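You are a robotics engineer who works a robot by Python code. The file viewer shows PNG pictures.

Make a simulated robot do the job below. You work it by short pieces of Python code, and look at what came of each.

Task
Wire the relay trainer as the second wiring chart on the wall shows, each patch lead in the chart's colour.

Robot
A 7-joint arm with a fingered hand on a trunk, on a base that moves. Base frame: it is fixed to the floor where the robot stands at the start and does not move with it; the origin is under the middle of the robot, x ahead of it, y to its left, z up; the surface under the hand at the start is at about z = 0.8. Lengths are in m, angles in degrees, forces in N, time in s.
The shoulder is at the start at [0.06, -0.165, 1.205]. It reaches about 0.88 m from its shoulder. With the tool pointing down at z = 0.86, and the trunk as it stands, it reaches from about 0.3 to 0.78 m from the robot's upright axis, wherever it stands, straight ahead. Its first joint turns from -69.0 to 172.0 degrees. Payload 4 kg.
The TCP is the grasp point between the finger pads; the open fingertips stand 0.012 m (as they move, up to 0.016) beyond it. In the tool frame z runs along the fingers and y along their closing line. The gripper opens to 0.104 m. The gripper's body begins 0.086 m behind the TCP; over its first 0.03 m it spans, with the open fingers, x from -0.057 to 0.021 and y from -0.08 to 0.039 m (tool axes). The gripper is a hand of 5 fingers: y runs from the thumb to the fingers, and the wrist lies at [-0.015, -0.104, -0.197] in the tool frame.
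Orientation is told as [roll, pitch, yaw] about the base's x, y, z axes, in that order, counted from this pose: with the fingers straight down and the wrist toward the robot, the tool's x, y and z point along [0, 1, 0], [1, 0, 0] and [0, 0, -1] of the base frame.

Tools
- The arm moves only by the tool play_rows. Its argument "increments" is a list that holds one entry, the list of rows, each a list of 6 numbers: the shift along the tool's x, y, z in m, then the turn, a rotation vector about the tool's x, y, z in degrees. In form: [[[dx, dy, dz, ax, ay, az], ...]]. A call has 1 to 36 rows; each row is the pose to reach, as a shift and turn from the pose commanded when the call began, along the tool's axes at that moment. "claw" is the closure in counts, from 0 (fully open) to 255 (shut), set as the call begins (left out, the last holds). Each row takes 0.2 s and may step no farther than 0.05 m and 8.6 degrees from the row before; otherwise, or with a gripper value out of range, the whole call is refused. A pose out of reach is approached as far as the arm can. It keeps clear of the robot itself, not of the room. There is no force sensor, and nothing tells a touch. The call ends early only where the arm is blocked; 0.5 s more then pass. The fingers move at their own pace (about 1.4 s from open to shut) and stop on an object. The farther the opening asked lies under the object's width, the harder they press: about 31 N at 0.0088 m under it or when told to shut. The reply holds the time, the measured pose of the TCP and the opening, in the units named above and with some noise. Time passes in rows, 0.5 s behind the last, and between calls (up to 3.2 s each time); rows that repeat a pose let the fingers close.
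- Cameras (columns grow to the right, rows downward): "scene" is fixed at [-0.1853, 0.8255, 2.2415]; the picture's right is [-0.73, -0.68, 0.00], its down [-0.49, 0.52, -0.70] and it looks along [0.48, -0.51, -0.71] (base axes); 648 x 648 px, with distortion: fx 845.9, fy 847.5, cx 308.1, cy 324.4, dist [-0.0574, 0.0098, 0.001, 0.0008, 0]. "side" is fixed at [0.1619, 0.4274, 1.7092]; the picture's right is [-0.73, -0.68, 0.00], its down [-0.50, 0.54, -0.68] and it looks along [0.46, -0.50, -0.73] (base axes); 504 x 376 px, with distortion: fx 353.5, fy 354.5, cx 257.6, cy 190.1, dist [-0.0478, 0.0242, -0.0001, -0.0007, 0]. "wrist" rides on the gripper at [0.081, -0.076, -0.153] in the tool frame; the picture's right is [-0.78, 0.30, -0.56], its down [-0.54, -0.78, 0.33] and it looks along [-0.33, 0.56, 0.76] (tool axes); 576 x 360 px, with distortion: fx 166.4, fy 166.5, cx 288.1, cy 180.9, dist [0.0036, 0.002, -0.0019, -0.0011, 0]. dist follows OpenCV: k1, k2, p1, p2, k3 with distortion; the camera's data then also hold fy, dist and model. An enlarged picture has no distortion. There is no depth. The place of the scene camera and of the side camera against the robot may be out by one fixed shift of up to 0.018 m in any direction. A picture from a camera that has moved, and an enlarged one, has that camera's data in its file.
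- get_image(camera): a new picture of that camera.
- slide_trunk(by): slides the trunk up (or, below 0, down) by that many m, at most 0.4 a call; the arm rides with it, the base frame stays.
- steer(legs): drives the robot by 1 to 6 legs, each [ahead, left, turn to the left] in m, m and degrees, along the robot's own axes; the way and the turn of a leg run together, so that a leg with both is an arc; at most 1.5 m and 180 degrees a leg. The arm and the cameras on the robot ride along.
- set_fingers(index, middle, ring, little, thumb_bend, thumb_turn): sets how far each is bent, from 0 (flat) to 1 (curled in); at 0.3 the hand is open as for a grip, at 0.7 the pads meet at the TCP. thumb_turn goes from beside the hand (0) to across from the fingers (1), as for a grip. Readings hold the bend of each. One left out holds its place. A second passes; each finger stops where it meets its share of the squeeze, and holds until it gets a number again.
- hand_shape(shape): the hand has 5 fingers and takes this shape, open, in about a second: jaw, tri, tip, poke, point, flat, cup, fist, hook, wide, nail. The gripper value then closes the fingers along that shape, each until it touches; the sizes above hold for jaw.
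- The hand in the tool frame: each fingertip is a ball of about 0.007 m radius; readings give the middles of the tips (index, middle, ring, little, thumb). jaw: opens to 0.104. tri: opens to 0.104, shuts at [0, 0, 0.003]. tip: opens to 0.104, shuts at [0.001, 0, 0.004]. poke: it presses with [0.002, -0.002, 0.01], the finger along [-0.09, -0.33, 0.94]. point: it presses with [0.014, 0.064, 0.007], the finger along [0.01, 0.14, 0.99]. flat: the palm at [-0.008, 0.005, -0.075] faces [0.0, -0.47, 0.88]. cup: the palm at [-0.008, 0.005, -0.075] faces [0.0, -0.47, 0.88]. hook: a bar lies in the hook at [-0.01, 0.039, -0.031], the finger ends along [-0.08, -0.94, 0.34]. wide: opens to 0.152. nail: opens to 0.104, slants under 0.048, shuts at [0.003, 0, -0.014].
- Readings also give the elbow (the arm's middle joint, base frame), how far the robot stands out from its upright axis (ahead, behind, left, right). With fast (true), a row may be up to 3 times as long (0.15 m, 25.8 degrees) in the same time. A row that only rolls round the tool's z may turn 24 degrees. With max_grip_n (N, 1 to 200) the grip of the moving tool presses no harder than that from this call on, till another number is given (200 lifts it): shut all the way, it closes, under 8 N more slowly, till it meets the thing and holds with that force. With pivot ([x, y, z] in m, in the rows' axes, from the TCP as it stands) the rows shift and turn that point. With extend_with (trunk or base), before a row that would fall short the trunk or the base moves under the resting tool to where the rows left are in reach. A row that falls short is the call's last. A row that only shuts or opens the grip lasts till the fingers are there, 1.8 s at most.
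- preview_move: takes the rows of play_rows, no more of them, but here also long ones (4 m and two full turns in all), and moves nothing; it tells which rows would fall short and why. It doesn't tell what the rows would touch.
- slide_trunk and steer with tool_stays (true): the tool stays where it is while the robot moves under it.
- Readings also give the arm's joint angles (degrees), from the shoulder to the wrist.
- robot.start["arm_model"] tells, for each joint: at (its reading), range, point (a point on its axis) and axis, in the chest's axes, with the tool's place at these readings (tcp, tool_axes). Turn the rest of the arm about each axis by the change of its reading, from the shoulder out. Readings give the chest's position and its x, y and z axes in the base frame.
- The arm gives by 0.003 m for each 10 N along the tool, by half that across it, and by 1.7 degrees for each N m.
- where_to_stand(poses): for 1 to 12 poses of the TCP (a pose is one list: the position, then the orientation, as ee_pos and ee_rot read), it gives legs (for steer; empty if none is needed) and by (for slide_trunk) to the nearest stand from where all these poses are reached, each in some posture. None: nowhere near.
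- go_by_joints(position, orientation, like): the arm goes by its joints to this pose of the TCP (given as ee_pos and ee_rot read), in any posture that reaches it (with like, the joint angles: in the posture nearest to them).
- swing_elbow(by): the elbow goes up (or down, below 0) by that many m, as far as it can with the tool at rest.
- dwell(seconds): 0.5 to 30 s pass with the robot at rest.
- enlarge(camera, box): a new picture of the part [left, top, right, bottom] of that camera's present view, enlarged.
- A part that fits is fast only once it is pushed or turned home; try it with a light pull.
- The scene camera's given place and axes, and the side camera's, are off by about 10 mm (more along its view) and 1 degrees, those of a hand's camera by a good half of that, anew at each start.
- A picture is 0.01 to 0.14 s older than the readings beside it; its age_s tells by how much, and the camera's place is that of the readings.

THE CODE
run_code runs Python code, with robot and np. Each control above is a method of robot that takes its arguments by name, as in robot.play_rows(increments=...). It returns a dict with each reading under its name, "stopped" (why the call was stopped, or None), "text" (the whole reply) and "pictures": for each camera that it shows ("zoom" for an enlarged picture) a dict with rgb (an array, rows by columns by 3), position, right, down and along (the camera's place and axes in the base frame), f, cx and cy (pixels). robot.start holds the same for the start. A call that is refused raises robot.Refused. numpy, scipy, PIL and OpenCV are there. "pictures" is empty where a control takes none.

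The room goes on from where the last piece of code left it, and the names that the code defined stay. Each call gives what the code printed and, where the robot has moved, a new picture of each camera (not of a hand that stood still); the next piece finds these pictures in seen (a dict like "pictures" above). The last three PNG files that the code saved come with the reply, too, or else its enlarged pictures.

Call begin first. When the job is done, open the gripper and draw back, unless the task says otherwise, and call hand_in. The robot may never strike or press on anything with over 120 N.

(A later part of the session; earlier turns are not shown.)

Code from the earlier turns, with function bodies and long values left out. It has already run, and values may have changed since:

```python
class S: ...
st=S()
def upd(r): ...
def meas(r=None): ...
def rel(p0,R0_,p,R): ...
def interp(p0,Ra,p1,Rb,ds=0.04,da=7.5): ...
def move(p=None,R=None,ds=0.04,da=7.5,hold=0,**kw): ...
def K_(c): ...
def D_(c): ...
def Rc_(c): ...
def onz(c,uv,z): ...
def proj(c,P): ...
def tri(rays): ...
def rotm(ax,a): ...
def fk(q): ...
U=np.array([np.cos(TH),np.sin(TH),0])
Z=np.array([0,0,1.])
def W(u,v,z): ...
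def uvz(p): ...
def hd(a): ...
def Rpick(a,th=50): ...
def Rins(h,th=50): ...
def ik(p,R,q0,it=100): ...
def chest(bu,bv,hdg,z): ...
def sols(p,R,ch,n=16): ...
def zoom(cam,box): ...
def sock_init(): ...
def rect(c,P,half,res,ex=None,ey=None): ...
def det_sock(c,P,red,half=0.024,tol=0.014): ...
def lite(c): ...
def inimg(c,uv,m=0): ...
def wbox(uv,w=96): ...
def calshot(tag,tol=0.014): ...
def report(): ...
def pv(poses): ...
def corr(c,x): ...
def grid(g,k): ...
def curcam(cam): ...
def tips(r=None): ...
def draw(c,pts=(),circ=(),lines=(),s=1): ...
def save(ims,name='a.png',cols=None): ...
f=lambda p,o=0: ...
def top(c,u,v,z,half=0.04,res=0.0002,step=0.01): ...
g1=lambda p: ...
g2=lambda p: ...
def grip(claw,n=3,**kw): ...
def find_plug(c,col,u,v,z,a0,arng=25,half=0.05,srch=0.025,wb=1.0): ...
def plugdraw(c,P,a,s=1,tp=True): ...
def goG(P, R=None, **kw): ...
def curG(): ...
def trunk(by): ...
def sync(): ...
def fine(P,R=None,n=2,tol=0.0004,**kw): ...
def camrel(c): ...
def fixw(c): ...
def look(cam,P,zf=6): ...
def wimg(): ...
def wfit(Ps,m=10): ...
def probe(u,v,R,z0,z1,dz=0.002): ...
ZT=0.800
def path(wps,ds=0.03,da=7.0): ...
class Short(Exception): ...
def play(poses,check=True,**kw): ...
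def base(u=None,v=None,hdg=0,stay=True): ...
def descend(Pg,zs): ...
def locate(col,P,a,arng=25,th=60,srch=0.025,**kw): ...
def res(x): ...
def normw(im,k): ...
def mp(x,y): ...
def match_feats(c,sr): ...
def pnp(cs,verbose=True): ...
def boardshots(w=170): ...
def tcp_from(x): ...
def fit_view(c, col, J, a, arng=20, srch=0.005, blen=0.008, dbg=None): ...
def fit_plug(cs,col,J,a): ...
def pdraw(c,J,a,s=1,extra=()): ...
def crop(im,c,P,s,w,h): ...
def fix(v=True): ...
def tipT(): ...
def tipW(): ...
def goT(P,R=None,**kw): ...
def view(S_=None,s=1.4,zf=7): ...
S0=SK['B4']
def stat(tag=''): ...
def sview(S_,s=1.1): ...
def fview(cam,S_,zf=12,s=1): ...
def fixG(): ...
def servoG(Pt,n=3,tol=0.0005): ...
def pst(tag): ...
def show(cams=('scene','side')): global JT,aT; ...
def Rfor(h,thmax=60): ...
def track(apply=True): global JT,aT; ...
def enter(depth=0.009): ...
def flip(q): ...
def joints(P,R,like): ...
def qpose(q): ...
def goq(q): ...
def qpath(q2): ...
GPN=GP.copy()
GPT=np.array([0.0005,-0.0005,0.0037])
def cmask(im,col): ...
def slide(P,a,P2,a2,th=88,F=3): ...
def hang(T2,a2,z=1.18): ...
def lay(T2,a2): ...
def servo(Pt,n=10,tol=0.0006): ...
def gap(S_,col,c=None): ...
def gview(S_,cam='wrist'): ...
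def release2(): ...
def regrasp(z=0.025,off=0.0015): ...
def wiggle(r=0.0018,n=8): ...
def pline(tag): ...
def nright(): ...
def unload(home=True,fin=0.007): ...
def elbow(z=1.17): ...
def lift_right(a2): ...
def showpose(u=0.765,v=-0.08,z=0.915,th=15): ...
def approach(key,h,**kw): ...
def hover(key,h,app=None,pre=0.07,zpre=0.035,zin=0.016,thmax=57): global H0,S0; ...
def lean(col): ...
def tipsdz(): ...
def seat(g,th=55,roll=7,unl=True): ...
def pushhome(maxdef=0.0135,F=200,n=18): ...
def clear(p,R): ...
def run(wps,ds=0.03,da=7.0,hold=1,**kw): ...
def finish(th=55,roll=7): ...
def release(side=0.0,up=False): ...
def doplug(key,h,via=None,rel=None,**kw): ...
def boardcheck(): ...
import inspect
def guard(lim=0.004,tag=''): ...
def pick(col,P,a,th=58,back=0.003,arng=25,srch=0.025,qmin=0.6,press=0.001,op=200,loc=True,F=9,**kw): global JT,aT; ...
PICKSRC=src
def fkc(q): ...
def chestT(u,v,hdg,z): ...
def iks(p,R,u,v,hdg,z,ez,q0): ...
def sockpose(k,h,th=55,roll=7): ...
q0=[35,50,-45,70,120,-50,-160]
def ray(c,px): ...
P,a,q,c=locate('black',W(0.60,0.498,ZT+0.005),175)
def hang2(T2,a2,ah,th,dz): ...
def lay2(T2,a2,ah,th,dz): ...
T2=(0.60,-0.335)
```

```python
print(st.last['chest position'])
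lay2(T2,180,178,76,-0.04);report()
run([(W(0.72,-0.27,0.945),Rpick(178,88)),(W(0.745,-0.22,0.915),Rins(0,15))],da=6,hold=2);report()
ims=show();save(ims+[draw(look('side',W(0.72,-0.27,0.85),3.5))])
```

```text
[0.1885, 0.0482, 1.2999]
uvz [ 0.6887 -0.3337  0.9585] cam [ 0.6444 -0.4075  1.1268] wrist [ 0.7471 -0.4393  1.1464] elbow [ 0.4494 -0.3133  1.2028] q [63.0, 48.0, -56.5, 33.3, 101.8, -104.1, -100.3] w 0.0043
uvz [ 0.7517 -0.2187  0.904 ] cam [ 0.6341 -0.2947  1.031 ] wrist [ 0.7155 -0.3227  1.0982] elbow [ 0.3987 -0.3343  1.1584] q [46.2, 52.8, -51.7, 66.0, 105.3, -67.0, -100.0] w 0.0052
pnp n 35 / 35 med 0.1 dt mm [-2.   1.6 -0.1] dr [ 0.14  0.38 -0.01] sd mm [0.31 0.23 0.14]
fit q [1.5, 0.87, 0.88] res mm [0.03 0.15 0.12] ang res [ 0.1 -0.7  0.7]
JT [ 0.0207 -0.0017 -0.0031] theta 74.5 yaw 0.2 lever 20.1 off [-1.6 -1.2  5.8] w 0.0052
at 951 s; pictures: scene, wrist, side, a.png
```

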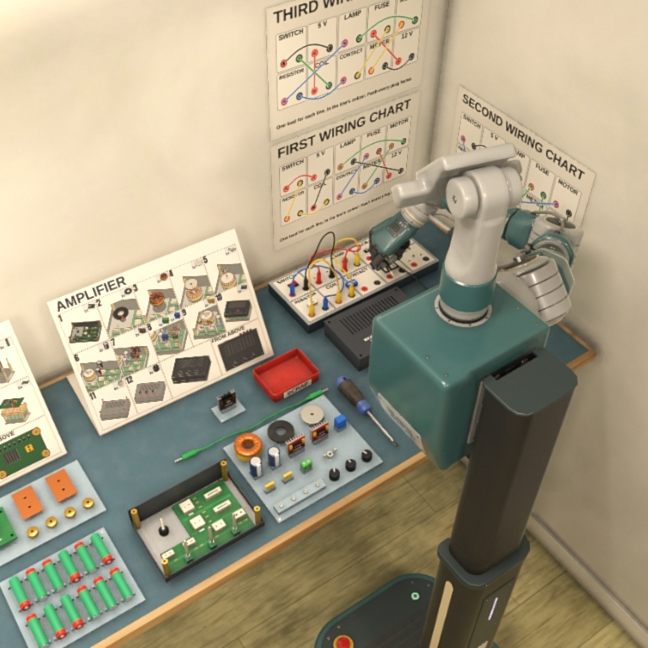

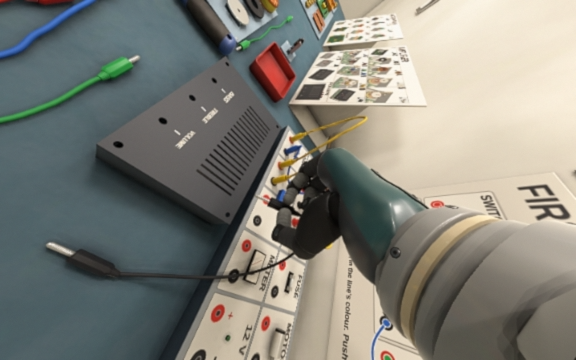

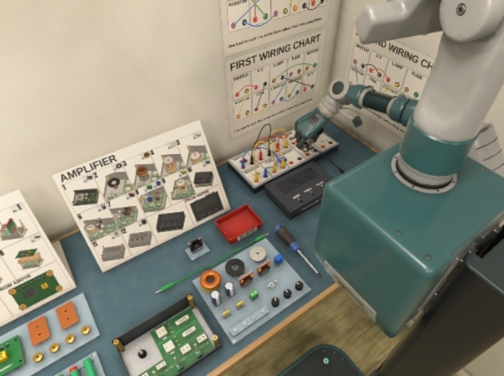

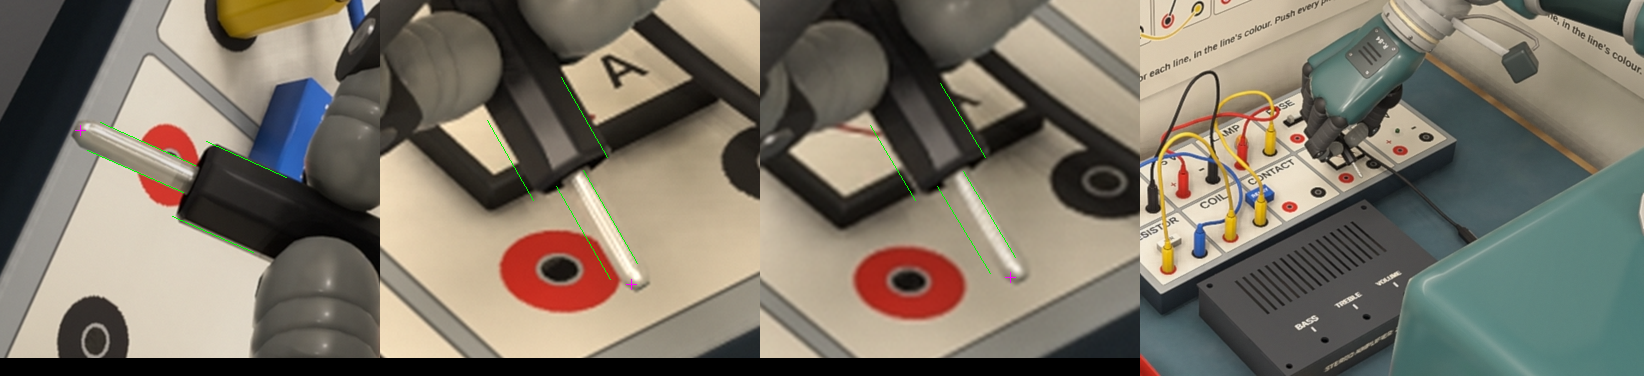

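```python
run([(W(0.76,-0.30,0.915),Rins(-15,25))],da=6,hold=2);report()
fix();cw=corr(look('wrist',W(0.865,-0.345,0.84),3),st.x)
ims=[top(cw,0.87,-0.32,0.833,(0.08,0.05),0.00025,0.01),draw(cw)]
for h in (-15,-20,-25):
    p,R=sockpose('B9',h);print(h,clear(p,R)['rwall'],iks(p,R,0.174,0.091,0,1.27,1.1,q0))
save(ims)
```

```text
uvz [ 0.7707 -0.3013  0.9061] cam [ 0.6172 -0.3381  1.0102] wrist [ 0.6757 -0.3824  1.0912] elbow [ 0.3596 -0.3564  1.1644] q [38.3, 58.8, -44.8, 66.3, 106.9, -52.2, -101.2] w 0.0052
pnp n 49 / 49 med 0.09 dt mm [-3.1  2.4 -1.1] dr [0.11 0.29 0.03] sd mm [0.28 0.22 0.11]
-15 0.01167405169933583 (array([  53.,   37.,  -54.,    7.,  154.,  -59., -171.]), array([ 0.47, -0.27,  1.11]), 0.5)
-20 0.026350912426646 (array([  46.,   42.,  -49.,   23.,  152.,  -47., -165.]), array([ 0.43, -0.29,  1.1 ]), 0.0)
-25 0.04150378504348584 (array([  43.,   46.,  -53.,   34.,  159.,  -36., -164.]), array([ 0.41, -0.31,  1.1 ]), 0.0)
at 952 s; pictures: scene, wrist, side, a.png
```

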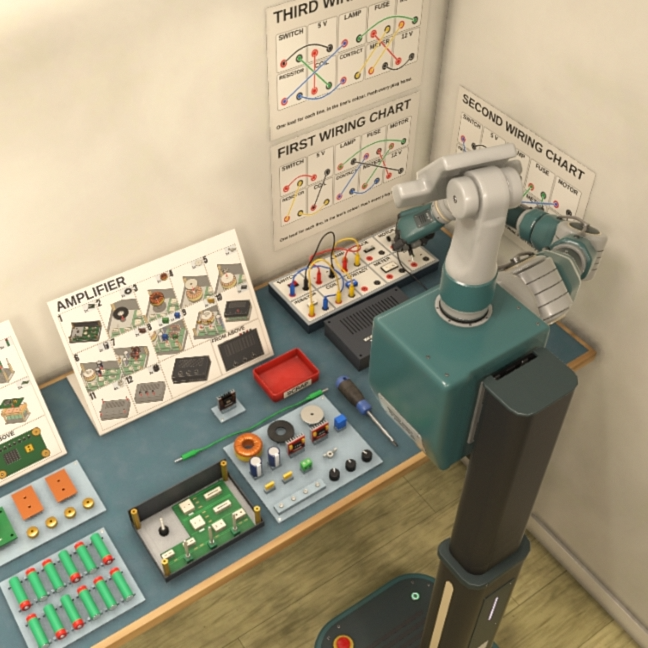

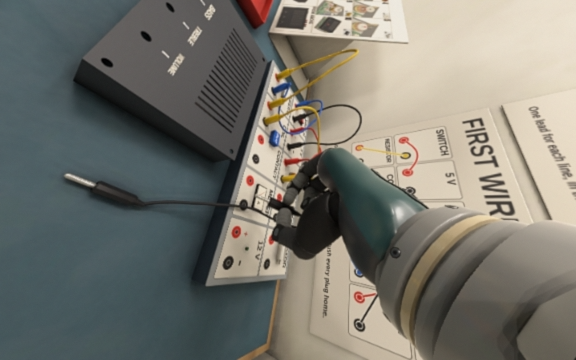

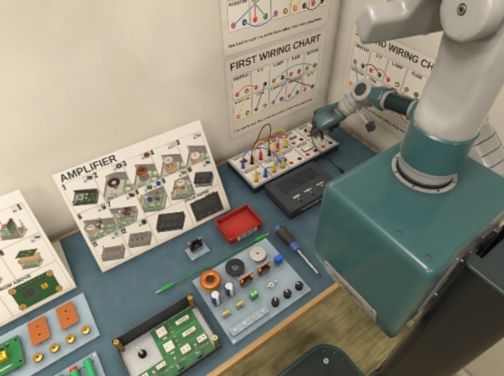

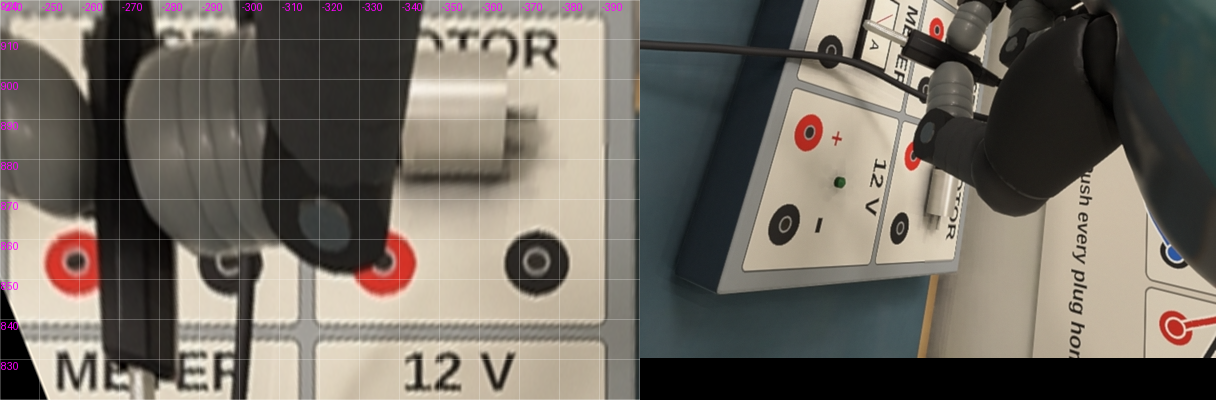

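```python
def trunk(z):
    dz=z-st.last['chest position'][2]
    if abs(dz)>0.01: r=upd(robot.slide_trunk(by=float(dz),tool_stays=True));sync();print('trunk',r['chest position'][2],r['stopped'])
base(0.225,0.10,stay=True);trunk(1.26);report()
src=inspect.getsource(hover).replace("if st.last['elbow'][2]<1.08: elbow(1.15)","if st.last['elbow'][2]<1.02: elbow(1.07)");HOVERSRC=src;exec(src)
print(iks(*sockpose('B9',-20),0.225,0.10,0,1.26,1.07,q0))
run([(W(0.79,-0.35,0.905),Rins(-20,42))],da=6);elbow(1.07);report()
```

```text
base [0.2274 0.101 ] -0.1 None chest z 1.299
trunk 1.2611 None
uvz [ 0.7717 -0.3024  0.9077] cam [ 0.6184 -0.3392  1.0119] wrist [ 0.6769 -0.3833  1.0929] elbow [ 0.3626 -0.3854  1.1667] q [32.6, 71.7, -44.4, 81.4, 112.8, -48.4, -97.1] w 0.0052
(array([  27.,   50.,  -27.,   47.,  136.,  -42., -154.]), array([ 0.4 , -0.32,  1.07]), 0.0)
uvz [ 0.7999 -0.353   0.8959] cam [ 0.6208 -0.3687  0.9545] wrist [ 0.6501 -0.4092  1.0517] elbow [ 0.333  -0.3448  1.0736] q [8.5, 55.6, -3.5, 78.1, 95.0, -48.4, -108.7] w 0.0051
at 959 s; pictures: scene, wrist, side
```

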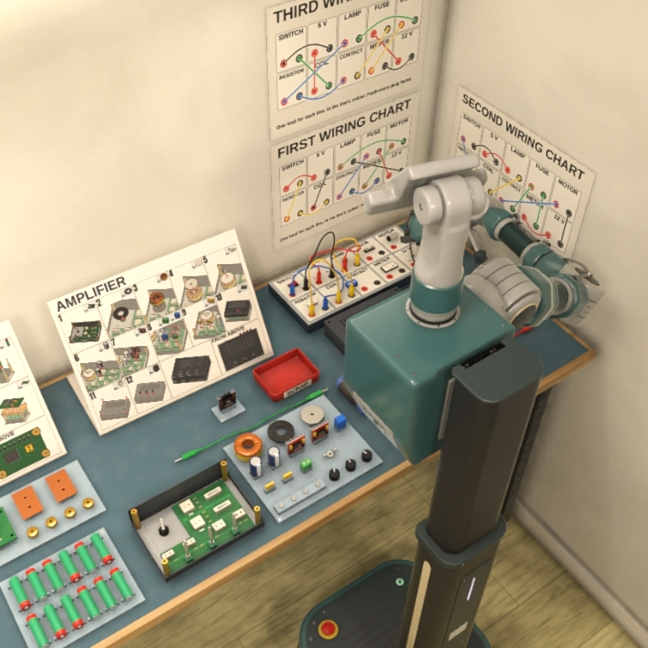

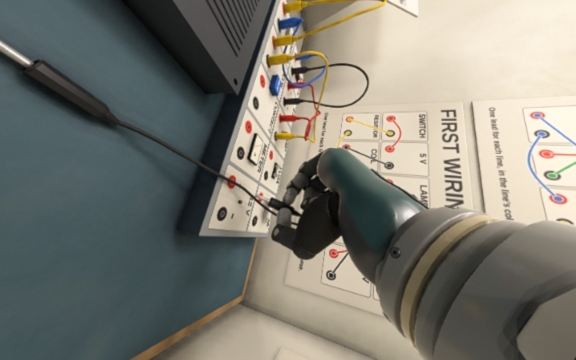

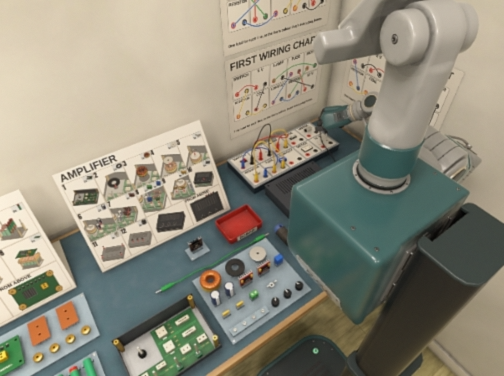

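```python
im0=draw(look('wrist',curG(),3.5))
im=hover('B9',-20,pre=0.06,zpre=0.035,thmax=58)
save([im0,im.resize((576,358)),draw(look('wrist',S0,3.5))])
```

```text
uvz [ 0.873  -0.379   0.8729] cam [ 0.6847 -0.3903  0.8859] wrist [ 0.688  -0.421   0.9907] elbow [ 0.3931 -0.2955  1.0332] q [20.6, 42.5, -0.9, 58.2, 97.6, -45.1, -138.8] w 0.0051
pnp n 37 / 38 med 0.18 dt mm [-3.5  2.4 -0.3] dr [0.2  0.29 0.05] sd mm [0.09 0.07 0.09]
track q 1.37 pitch,yaw [-0.4 -0. ] ty,tn,slip mm [ 0.2 -0.2  0. ]
pnp n 37 / 38 med 0.18 dt mm [-3.5  2.4 -0.3] dr [0.2  0.29 0.05] sd mm [0.09 0.07 0.09]
 servo [[-1.3, 2.3, -2.5], [0.2, -0.4, -0.2]]
at 964 s; pictures: scene, wrist, side, a.png
```

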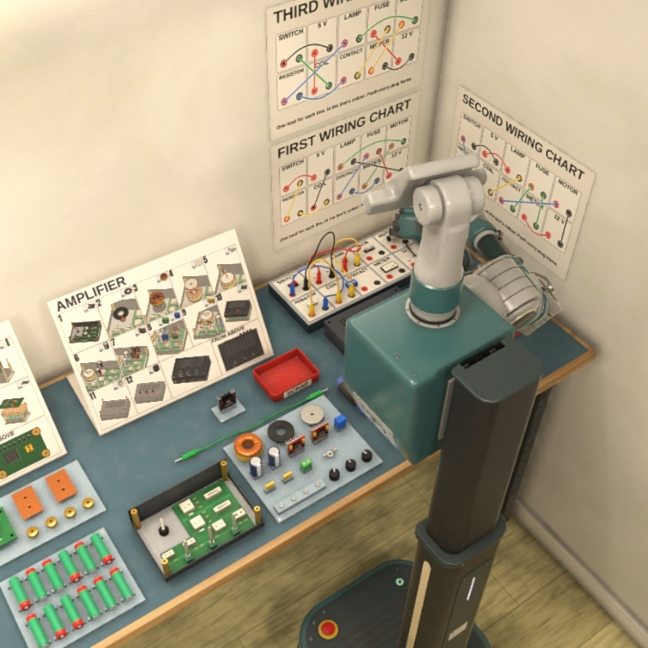

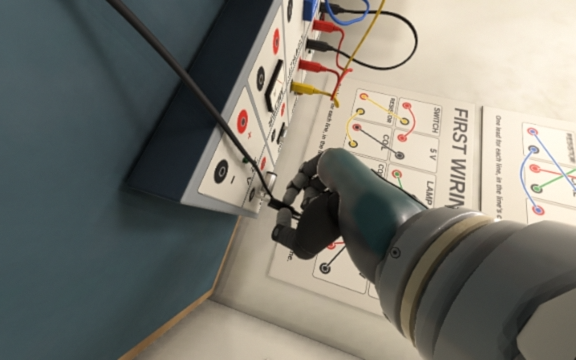

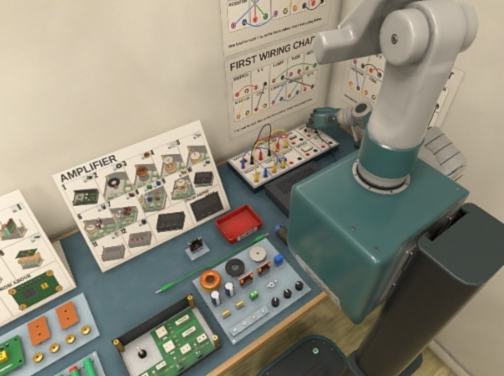

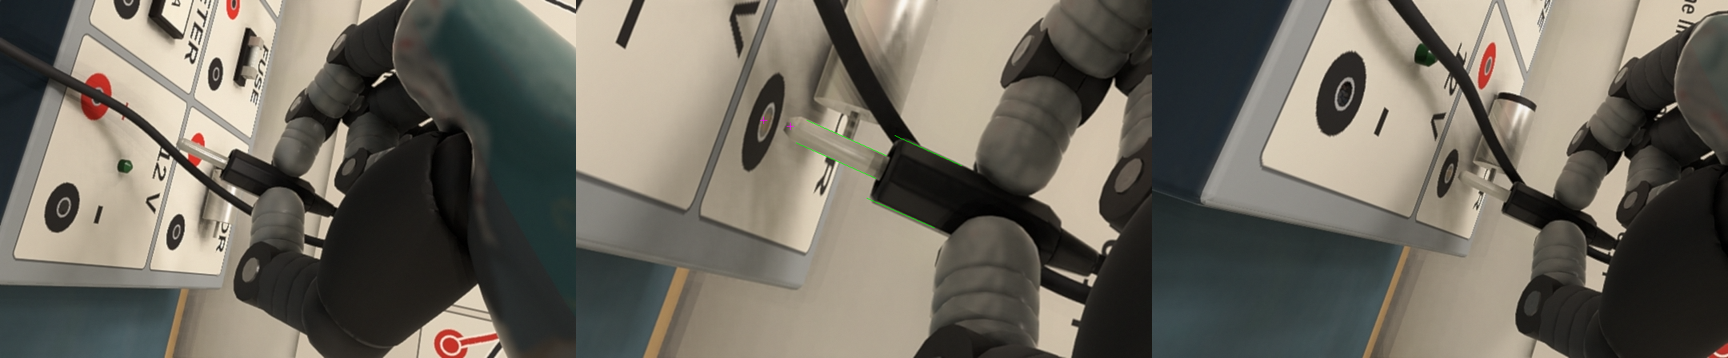

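```python
def rest():
    servo(S0+0.002*Z);g=enter();ims=[sview(S0,1.5).resize((576,358))];home=False
    if g<0.0135: home,im2=finish();ims+=im2
    st.ims=ims;save(ims);return home
home=rest();print(home);report()
```

```text
pnp n 47 / 49 med 0.17 dt mm [-3.7  2.7 -0.1] dr [0.2  0.28 0.06] sd mm [0.08 0.06 0.08]
 servo [[0.2, -0.4, -1.2], [-0.0, -0.0, -0.6]]
entered: gap 10.9 G-S [-4.5  1.  29.5] cmd-meas [-1.2  1.2 -0.9] 0.0038
 at detent: gap 7.5 True lever 19.0 defl -0.6
 regrasp [[-0.6, 0.1, 1.5], [-0.1, 0.1, 1.9], [0.1, -0.6, 0.4]]
 push gap/Gz/defl 7.0/28.5/0.3 6.9/28.4/-2.6 6.3/27.8/-4.4 6.0/26.7/-4.9 6.0/26.4/-7.6 5.2/24.7/-9.7 3.9/23.0/-8.8 -1.9/20.2/-8.8 G-S [-3.8  0.2 20.2] w 0.003
home True tips dz 1.8
True
uvz [ 0.8617 -0.3746  0.8493] cam [ 0.6736 -0.3893  0.8616] wrist [ 0.6779 -0.4343  0.9611] elbow [ 0.399  -0.2818  1.0253] q [21.4, 39.7, 2.9, 51.6, 102.9, -50.7, -143.1] w 0.0211
at 982 s; pictures: scene, wrist, side, a.png
```

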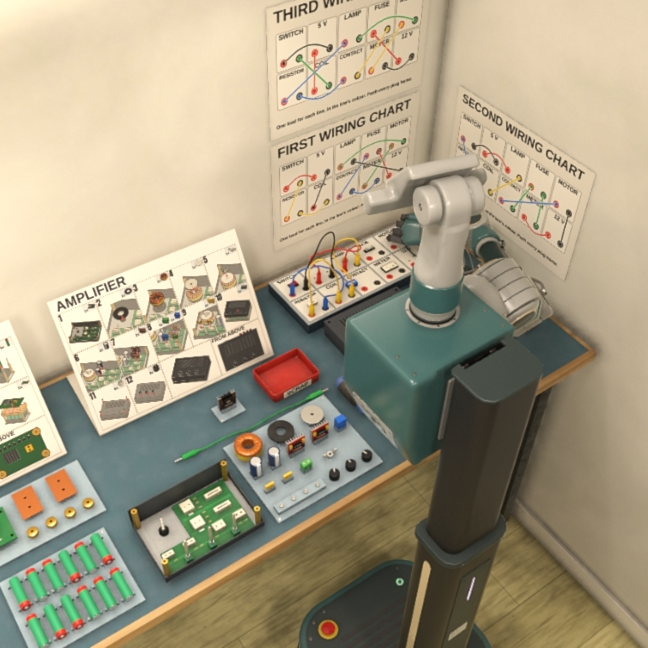

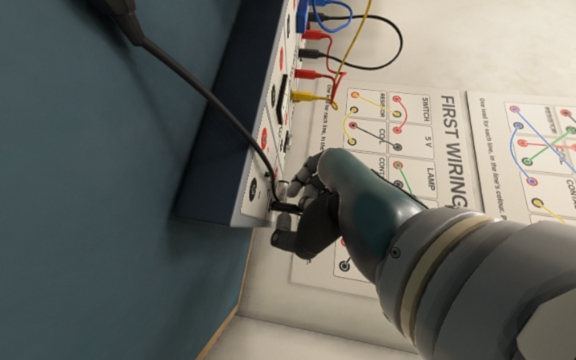

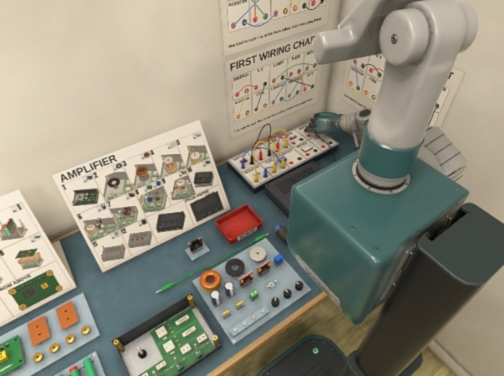

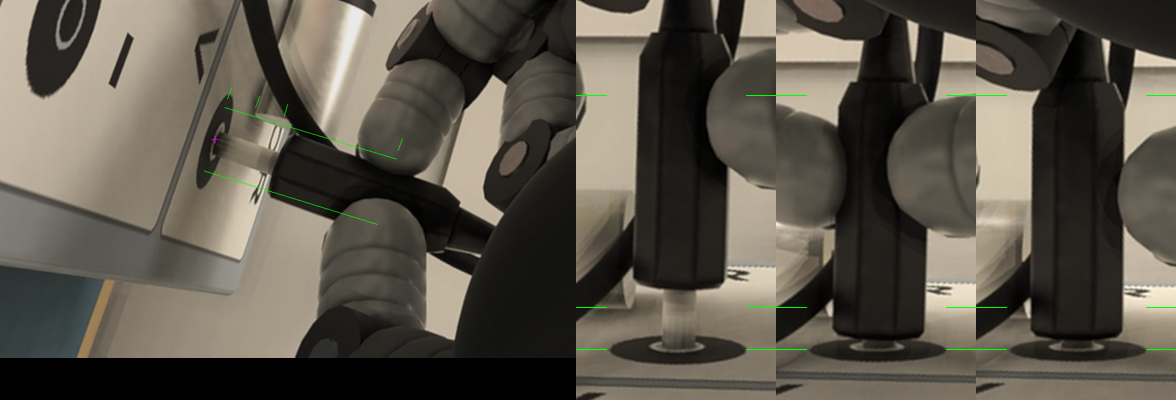

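```python
ims=[regrasp(z=0.0235,off=0.0025)]
for i in range(4):
    move(st.p-0.0025*Z,hold=1,check=False);g,d=pline('push')
    if d[2]<-0.008: break
ims.append(gview(S0));wiggle(0.0012);pline('wig');ims.append(gview(S0))
unload(False);grip(205,4);fix(False);ims.append(gview(S0));save(ims)
```

```text
regrasp [[1.1, -0.2, 4.4], [-0.9, -0.1, 0.5], [0.2, 0.7, -0.2], [0.2, 0.1, 0.1]]
push gap -5.0 True G-S [-2.4  0.2 22.9] defl [-0.5 -0.2 -2.4] 0.0042
push gap -2.5 True G-S [-2.5 -0.1 22.7] defl [-1.3  1.1 -4.3] 0.0039
push gap -1.5 True G-S [-1.9 -0.7 22. ] defl [-1.4  2.1 -6.4] 0.004
push gap -2.1 True G-S [-1.8 -0.7 21.1] defl [-1.7  1.9 -7.6] 0.004
wig gap -5.0 True G-S [-2.4  0.1 19.5] defl [-1.7  0.1 -5.6] 0.0038
at 994 s; pictures: scene, wrist, side, a.png
```

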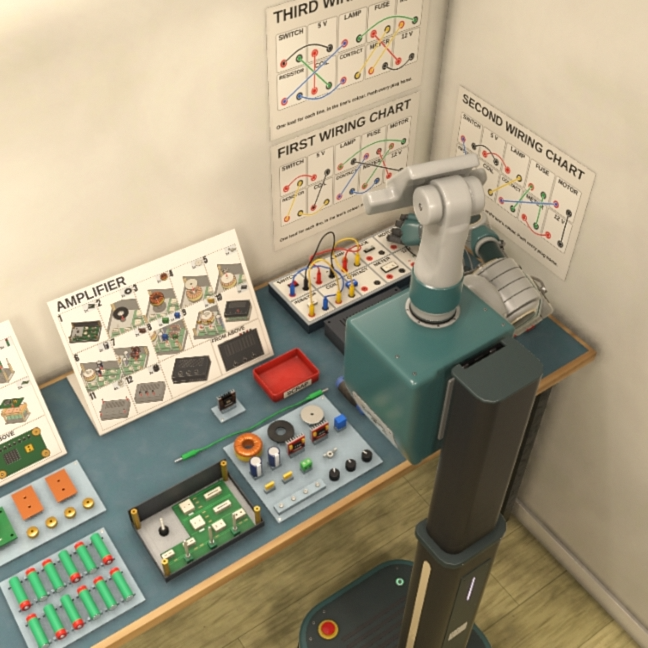

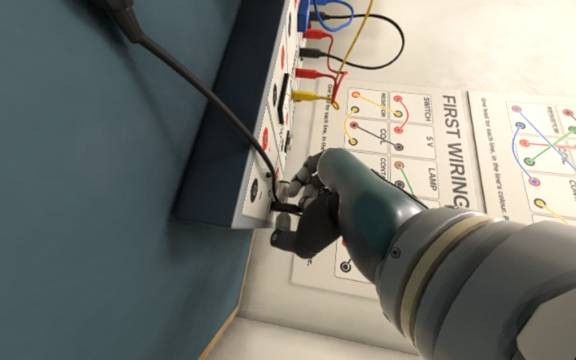

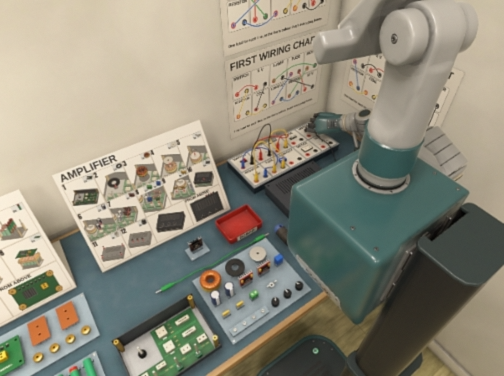

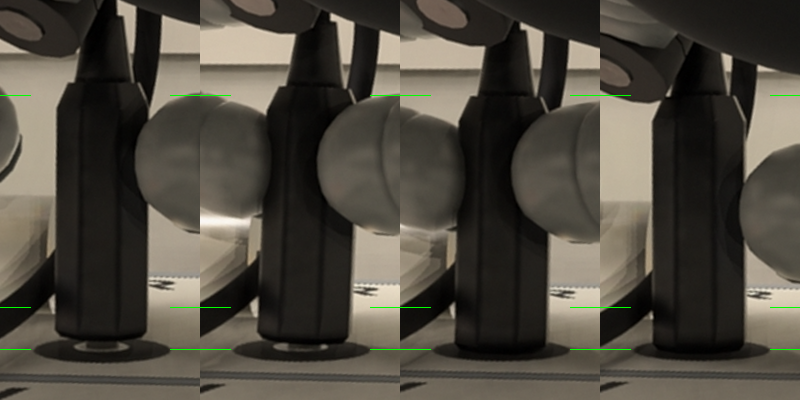

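```python
def unload(home=True,fin=0.0075):
    d=uvz(st.p-meas()[0])
    if home:
        if d[2]>-fin: move(st.p-(fin+d[2])*Z,hold=1,check=False)
        wiggle(0.0012)
    e=st.p-meas()[0];e[2]+=0.001;e[:2]*=0.6
    move(st.p-e,hold=1,check=False);fix(False)
release();report()
run([(W(0.72,-0.32,0.93),Rpick(175,85))],hold=2);report()
c=wimg()
save([top(c,0.68,-0.34,0.805,(0.11,0.10),0.0004,0.02),c['rgb']])
```

```text
uvz [ 0.7676 -0.3571  0.9069] cam [ 0.5889 -0.3723  0.9667] wrist [ 0.6187 -0.4131  1.0635] elbow [ 0.3007 -0.3594  1.0873] q [-1.3, 59.5, 2.5, 84.8, 97.5, -46.6, -106.4] w 0.0217
uvz [ 0.7222 -0.3195  0.9193] cam [ 0.6495 -0.39    1.079 ] wrist [ 0.7465 -0.4263  1.1139] elbow [ 0.4344 -0.3383  1.1188] q [41.5, 54.1, -26.3, 57.3, 93.4, -100.4, -91.9] w 0.0217
at 999 s; pictures: scene, wrist, side, a.png
```

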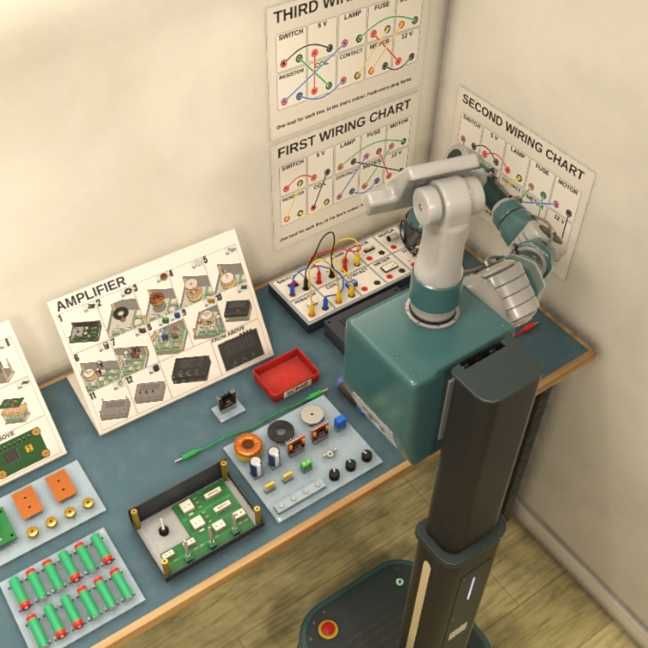

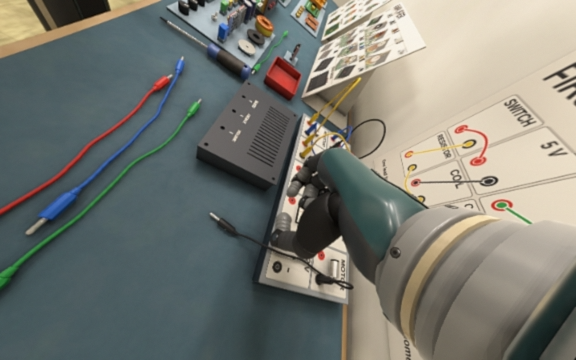

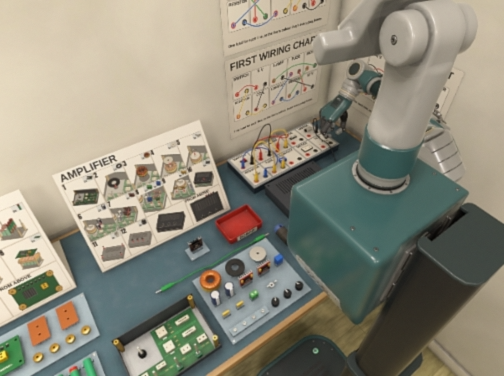

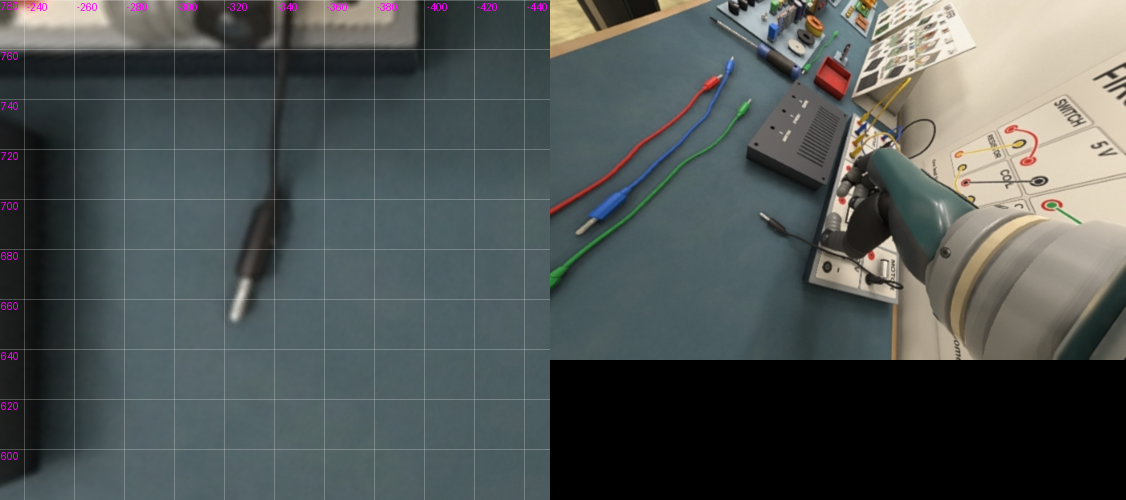

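```python
upd(robot.hand_shape(shape='tip'));GP=GPT;grip(212,3)
Pk=W(0.682,-0.332,ZT+0.005)
run([(Pk+0.015*U+0.07*Z,Rpick(168,88))],hold=2);report()
c=look('wrist',Pk,5);Pk,ak,q=find_plug(c,'black',*uvz(Pk),165,15);print(uvz(Pk),ak,q)
save([plugdraw(c,Pk,ak),top(c,0.68,-0.33,0.805,(0.05,0.045),0.00025,0.01)])
```

```text
uvz [ 0.6982 -0.3318  0.8801] cam [ 0.6093 -0.3903  1.0364] wrist [ 0.6991 -0.4379  1.0765] elbow [ 0.3863 -0.3509  1.1029] q [27.9, 58.4, -20.7, 64.1, 97.2, -89.5, -90.2] w 0.0176
[ 0.6849 -0.3331  0.805 ] 162.5 1.0186074
at 1003 s; pictures: scene, wrist, side, a.png
```

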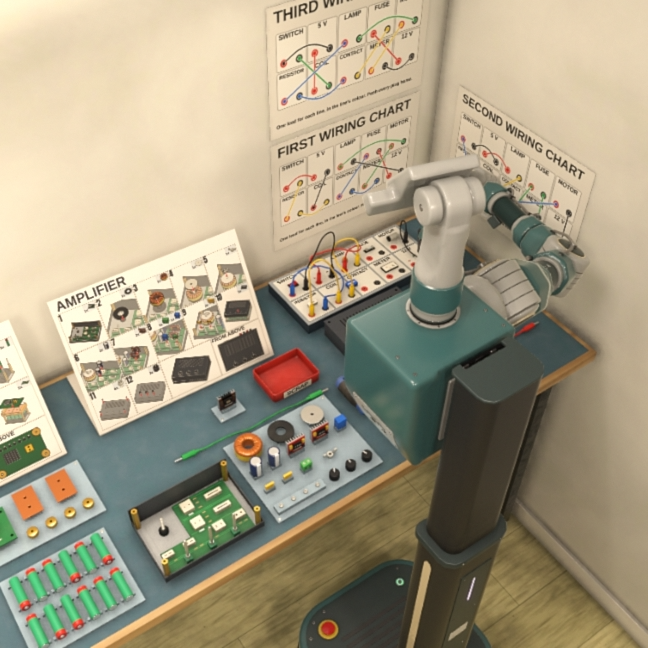

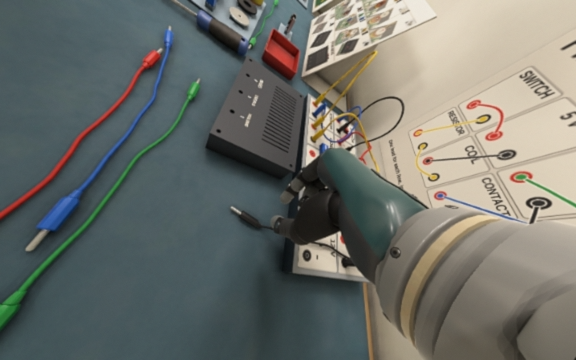

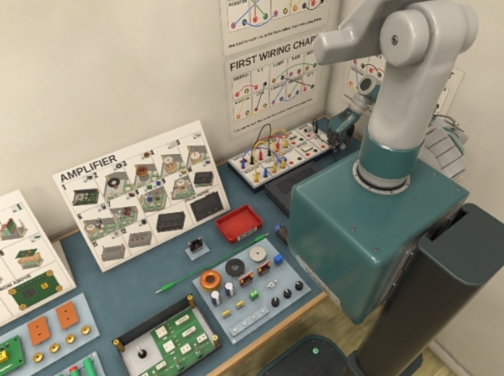

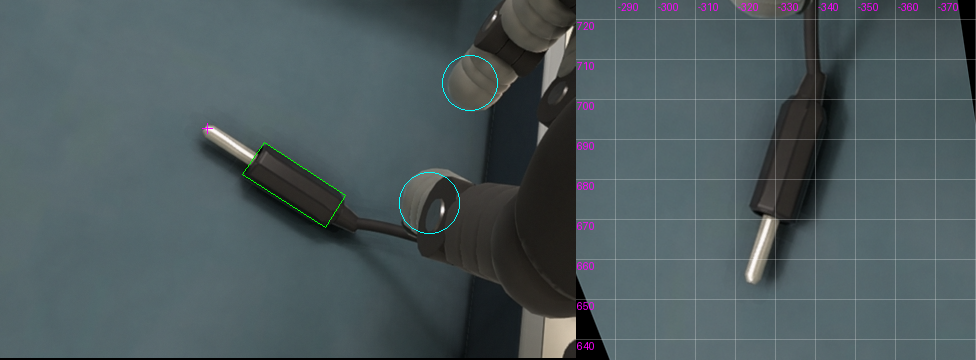

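```python
im=slide(Pk+0.003*hd(ak),ak+3,W(0.640,-0.325,ZT+0.005),178)
move(st.p+0.025*Z);upd(robot.hand_shape(shape='nail'));GP=GPN;grip(196,3)
run([(W(0.665,-0.325,0.86),Rpick(178,66))],hold=2);report()
c=look('wrist',W(0.645,-0.325,0.805),4);Pk,ak,q=find_plug(c,'black',0.645,-0.325,0.805,178,25);print(uvz(Pk),ak,q)
save([im,plugdraw(c,Pk,ak),wimg()['rgb']])
```

```text
0.0132 [ 0.6834 -0.3333  0.8093]
uvz [ 0.6636 -0.3246  0.8445] cam [ 0.6485 -0.3998  1.0173] wrist [ 0.753  -0.4317  1.0189] elbow [ 0.4645 -0.3068  1.0973] q [44.0, 46.9, -34.2, 38.7, 87.4, -108.9, -97.9] w 0.0249
[ 0.6479 -0.3269  0.805 ] 173.0 0.9719039
at 1017 s; pictures: scene, wrist, side, a.png
```

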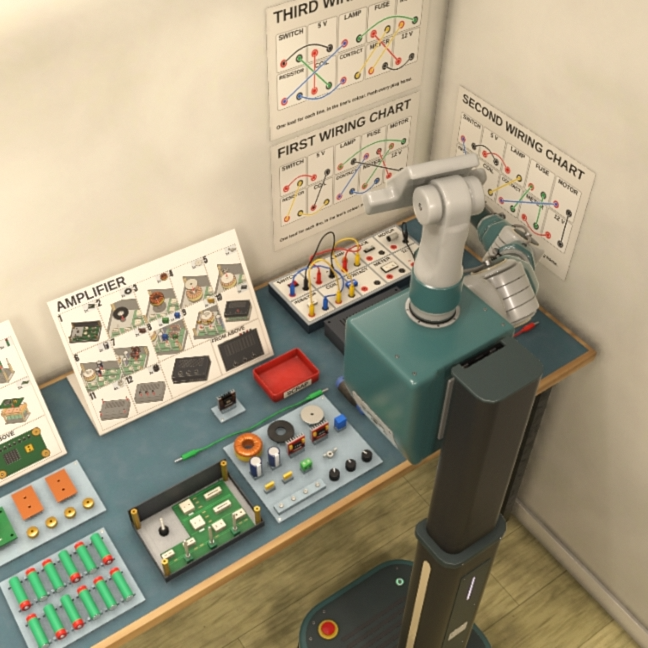

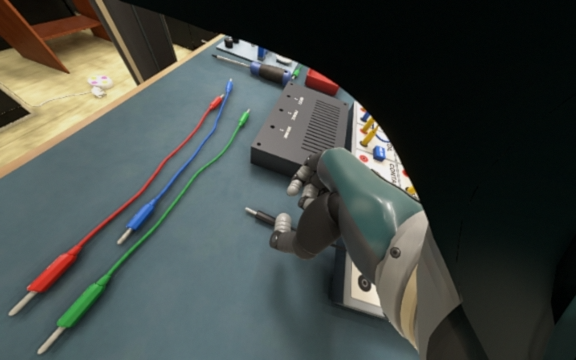

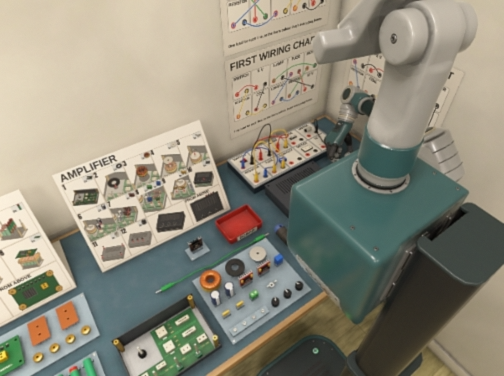

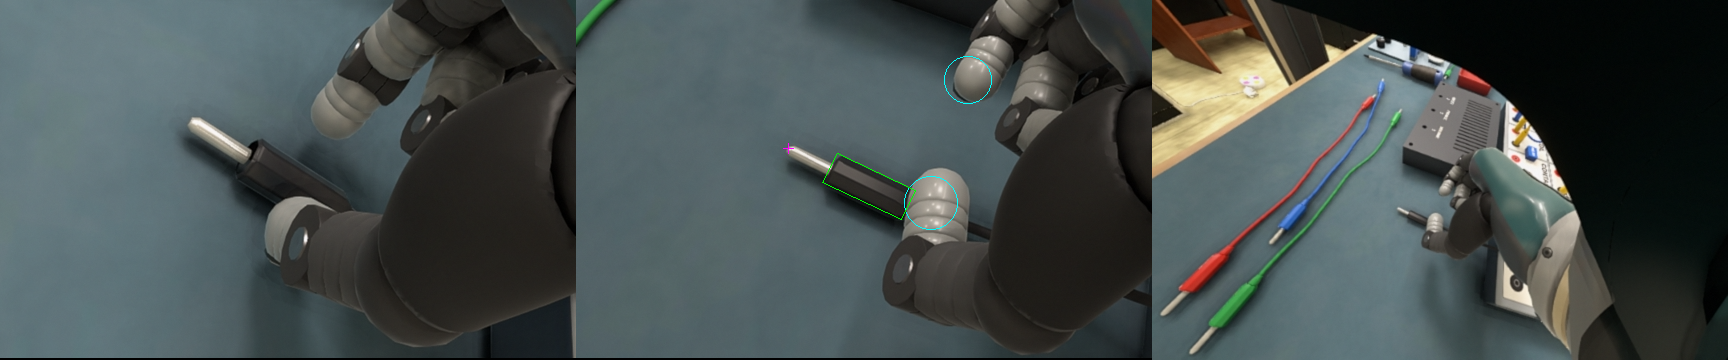

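```python
run([(W(0.655,-0.325,0.87),Rpick(170,75))],hold=1);report()
qn=st.last['joint angles']
for B in [(0.227,0.10,0,1.26),(0.227,0.10,0,1.33),(0.29,0.10,0,1.33),(0.29,0.10,0,1.40),(0.29,0.04,0,1.40)]:
    print(B)
    for a_,th_ in [(170,60),(170,68),(160,62)]:
        R=Rpick(a_,th_);p=W(0.652,-0.327,0.805)-R@GP
        for ez in [1.12,1.2,1.27]: print('   ',a_,th_,ez,*iks(p,R,*B,ez,qn),round(clear(p,R)['rwall'],3))
```

```text
uvz [ 0.6554 -0.3239  0.8542] cam [ 0.6042 -0.3916  1.0231] wrist [ 0.702  -0.4368  1.0411] elbow [ 0.3949 -0.3446  1.0969] q [28.9, 56.0, -24.3, 58.9, 96.2, -97.8, -88.6] w 0.0249
(0.227, 0.1, 0, 1.26)
    170 60 1.12 [  55.   38.  -84.    7.  126. -103. -109.] [ 0.52 -0.26  1.1 ] 0.4 0.015
    170 60 1.2 [  52.   36.  -22.    6.   65. -106. -110.] [ 0.52 -0.26  1.11] 0.4 0.015
    170 60 1.27 [  53.   35.    0.    5.   42. -106. -111.] [ 0.52 -0.26  1.11] 0.41 0.015
    170 68 1.12 [  49.   52.  -72.   34.  121.  -91. -102.] [ 0.46 -0.32  1.12] 0.0 0.019
    170 68 1.2 [  76.   41. -170.   34.  201.  -84. -124.] [ 0.54 -0.28  1.18] 0.01 0.019
    170 68 1.27 [  76.   41. -170.   34.  201.  -83. -124.] [ 0.54 -0.28  1.18] 0.02 0.019
    160 62 1.12 [ 53.  49. -85.  25. 135. -92. -98.] [ 0.48 -0.31  1.12] 0.0 0.004
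    160 62 1.2 [  69.   41. -166.   25.  204.  -89. -113.] [ 0.52 -0.28  1.15] 0.02 0.004
    160 62 1.27 [  69.   41. -166.   25.  204.  -89. -113.] [ 0.52 -0.28  1.15] 0.04 0.004
(0.227, 0.1, 0, 1.33)
    170 60 1.12 [  47.   35.  -38.    7.   84.  -97. -111.] [ 0.51 -0.25  1.15] 3.2 0.015
    170 60 1.2 [  47.   35.  -38.    7.   83.  -97. -111.] [ 0.51 -0.25  1.15] 3.2 0.015
    170 60 1.27 [  47.   35.  -37.    7.   83.  -97. -111.] [ 0.51 -0.25  1.15] 3.2 0.015
    170 68 1.12 [  46.   36.  -36.    7.   84.  -94. -116.] [ 0.5  -0.26  1.15] 1.34 0.019
    170 68 1.2 [  46.   36.  -36.    7.   85.  -94. -116.] [ 0.5  -0.26  1.15] 1.34 0.019
    170 68 1.27 [  46.   36.  -34.    7.   82.  -94. -116.] [ 0.51 -0.25  1.15] 1.34 0.019
    160 62 1.12 [  45.   37.  -35.    7.   88.  -94. -106.] [ 0.5  -0.26  1.15] 2.18 0.004
    160 62 1.2 [  45.   37.  -34.    7.   87.  -94. -106.] [ 0.5  -0.26  1.15] 2.18 0.004
    160 62 1.27 [  45.   37.  -34.    7.   87.  -94. -106.] [ 0.5  -0.26  1.15] 2.18 0.004
(0.29, 0.1, 0, 1.33)
    170 60 1.12 [  42.   37.  -26.    7.   74. -100. -114.] [ 0.55 -0.26  1.14] 0.09 0.015
    170 60 1.2 [  51.   38. -154.   10.  196.  -94. -120.] [ 0.55 -0.26  1.14] 0.1 0.015
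    170 60 1.27 [  45.   35.   30.    2.   16. -100. -118.] [ 0.56 -0.27  1.15] 0.13 0.015
    170 68 1.12 [  26.   46.  -26.   36.   89.  -95. -105.] [ 0.47 -0.3   1.12] 0.0 0.019
    170 68 1.2 [  57.   52. -123.   36.  163.  -76. -118.] [ 0.53 -0.32  1.2 ] 0.0 0.019
    170 68 1.27 [  66.   43. -163.   36.  199.  -76. -130.] [ 0.57 -0.29  1.21] 0.01 0.019
    160 62 1.12 [  29.   44.  -24.   27.   89.  -96. -100.] [ 0.49 -0.29  1.12] 0.0 0.004
    160 62 1.2 [  59.   43. -157.   27.  201.  -83. -119.] [ 0.56 -0.29  1.19] 0.0 0.004
    160 62 1.27 [  59.   43. -158.   27.  201.  -83. -119.] [ 0.56 -0.29  1.19] 0.03 0.004
(0.29, 0.1, 0, 1.4)
    170 60 1.12 [  37.   34.  -12.    7.   62.  -93. -117.] [ 0.54 -0.25  1.19] 3.46 0.015
    170 60 1.2 [  38.   36.  -51.    7.  100.  -90. -117.] [ 0.54 -0.25  1.19] 3.46 0.015
    170 60 1.27 [  38.   35.  -36.    7.   85.  -91. -117.] [ 0.54 -0.25  1.19] 3.46 0.015
    170 68 1.12 [  36.   34.   -9.    7.   62.  -89. -122.] [ 0.53 -0.25  1.18] 1.67 0.019
    170 68 1.2 [  37.   36.  -47.    7.  100.  -87. -122.] [ 0.53 -0.25  1.18] 1.67 0.019
    170 68 1.27 [  39.   37.  -81.    7.  133.  -85. -123.] [ 0.53 -0.25  1.18] 1.67 0.019
    160 62 1.12 [  35.   35.   -8.    7.   67.  -90. -113.] [ 0.53 -0.26  1.18] 2.62 0.004
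    160 62 1.2 [  36.   37.  -47.    7.  104.  -87. -113.] [ 0.53 -0.26  1.18] 2.62 0.004
    160 62 1.27 [  36.   36.  -32.    7.   90.  -88. -113.] [ 0.53 -0.26  1.18] 2.62 0.004
(0.29, 0.04, 0, 1.4)
    170 60 1.12 [  37.   30.  -17.    7.   67.  -92. -113.] [ 0.55 -0.29  1.17] 0.99 0.015
    170 60 1.2 [  39.   32.  -63.    7.  112.  -89. -113.] [ 0.55 -0.29  1.18] 0.99 0.015
    170 60 1.27 [  41.   32.  -92.    7.  140.  -88. -114.] [ 0.55 -0.29  1.18] 0.99 0.015
    170 68 1.12 [  28.   22.   36.   28.   21.  -99. -117.] [ 0.51 -0.26  1.13] 0.0 0.019
    170 68 1.2 [  40.   43.  -90.   28.  140.  -75. -113.] [ 0.52 -0.34  1.2 ] 0.0 0.019
    170 68 1.27 [  54.   35. -157.   28.  202.  -73. -128.] [ 0.57 -0.32  1.22] 0.01 0.019
    160 62 1.12 [  34.   27.   35.   11.   23.  -93. -111.] [ 0.53 -0.29  1.16] 0.06 0.004
    160 62 1.2 [  44.   33. -151.   10.  205.  -83. -115.] [ 0.54 -0.3   1.18] 0.04 0.004
    160 62 1.27 [  45.   33. -151.   12.  204.  -82. -116.] [ 0.54 -0.3   1.18] 0.08 0.004
at 1018 s; pictures: scene, wrist, side
```

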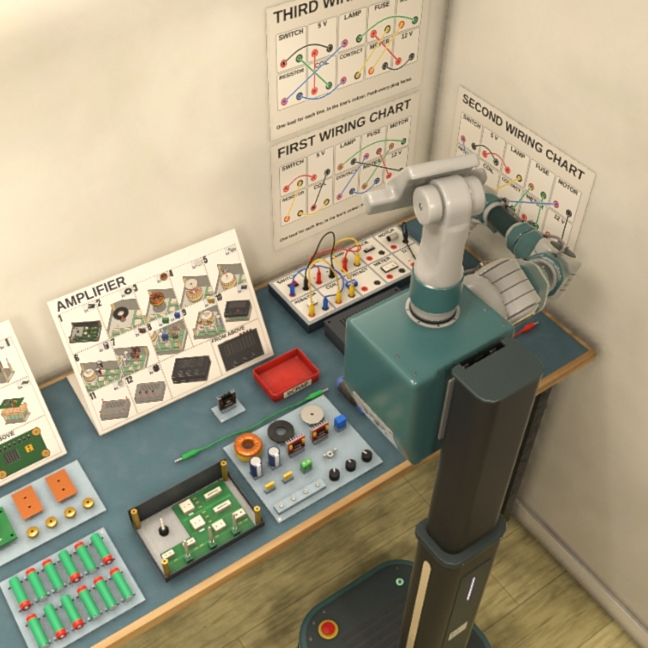

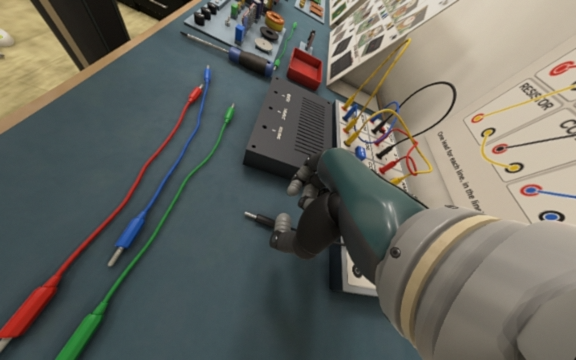

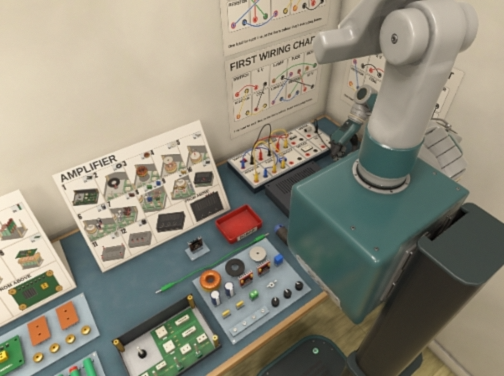

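```python
src=PICKSRC.replace("    if loc:\n        P,a,q,c=locate","    q=0.9\n    if loc is True:\n        P,a,q,c=locate");PICKSRC=src;exec(src)
base(0.29,0.10,stay=True);elbow(1.2);report()
run([(W(0.655,-0.327,0.84),Rpick(172,66))],hold=1);elbow(1.19);report()
c=look('wrist',Pk,5);Pk,ak,q=find_plug(c,'black',*uvz(Pk),173,10,srch=0.012);print(uvz(Pk),ak,q)
save([plugdraw(c,Pk,ak),wimg()['rgb']])
```

```text
base [0.289  0.0988] 0.0 None chest z 1.2585
uvz [ 0.6563 -0.3237  0.854 ] cam [ 0.6051 -0.3914  1.0229] wrist [ 0.703  -0.4366  1.0409] elbow [ 0.4238 -0.3965  1.198 ] q [47.3, 77.2, -75.1, 74.1, 127.8, -75.8, -94.0] w 0.0249
uvz [ 0.6536 -0.3272  0.8261] cam [ 0.6321 -0.4009  0.9988] wrist [ 0.733  -0.4428  0.9998] elbow [ 0.4621 -0.3727  1.1645] q [47.6, 68.1, -76.3, 60.5, 125.9, -85.8, -94.8] w 0.0249
[ 0.6468 -0.3258  0.805 ] 173.0 0.6657363
at 1023 s; pictures: scene, wrist, side, a.png
```

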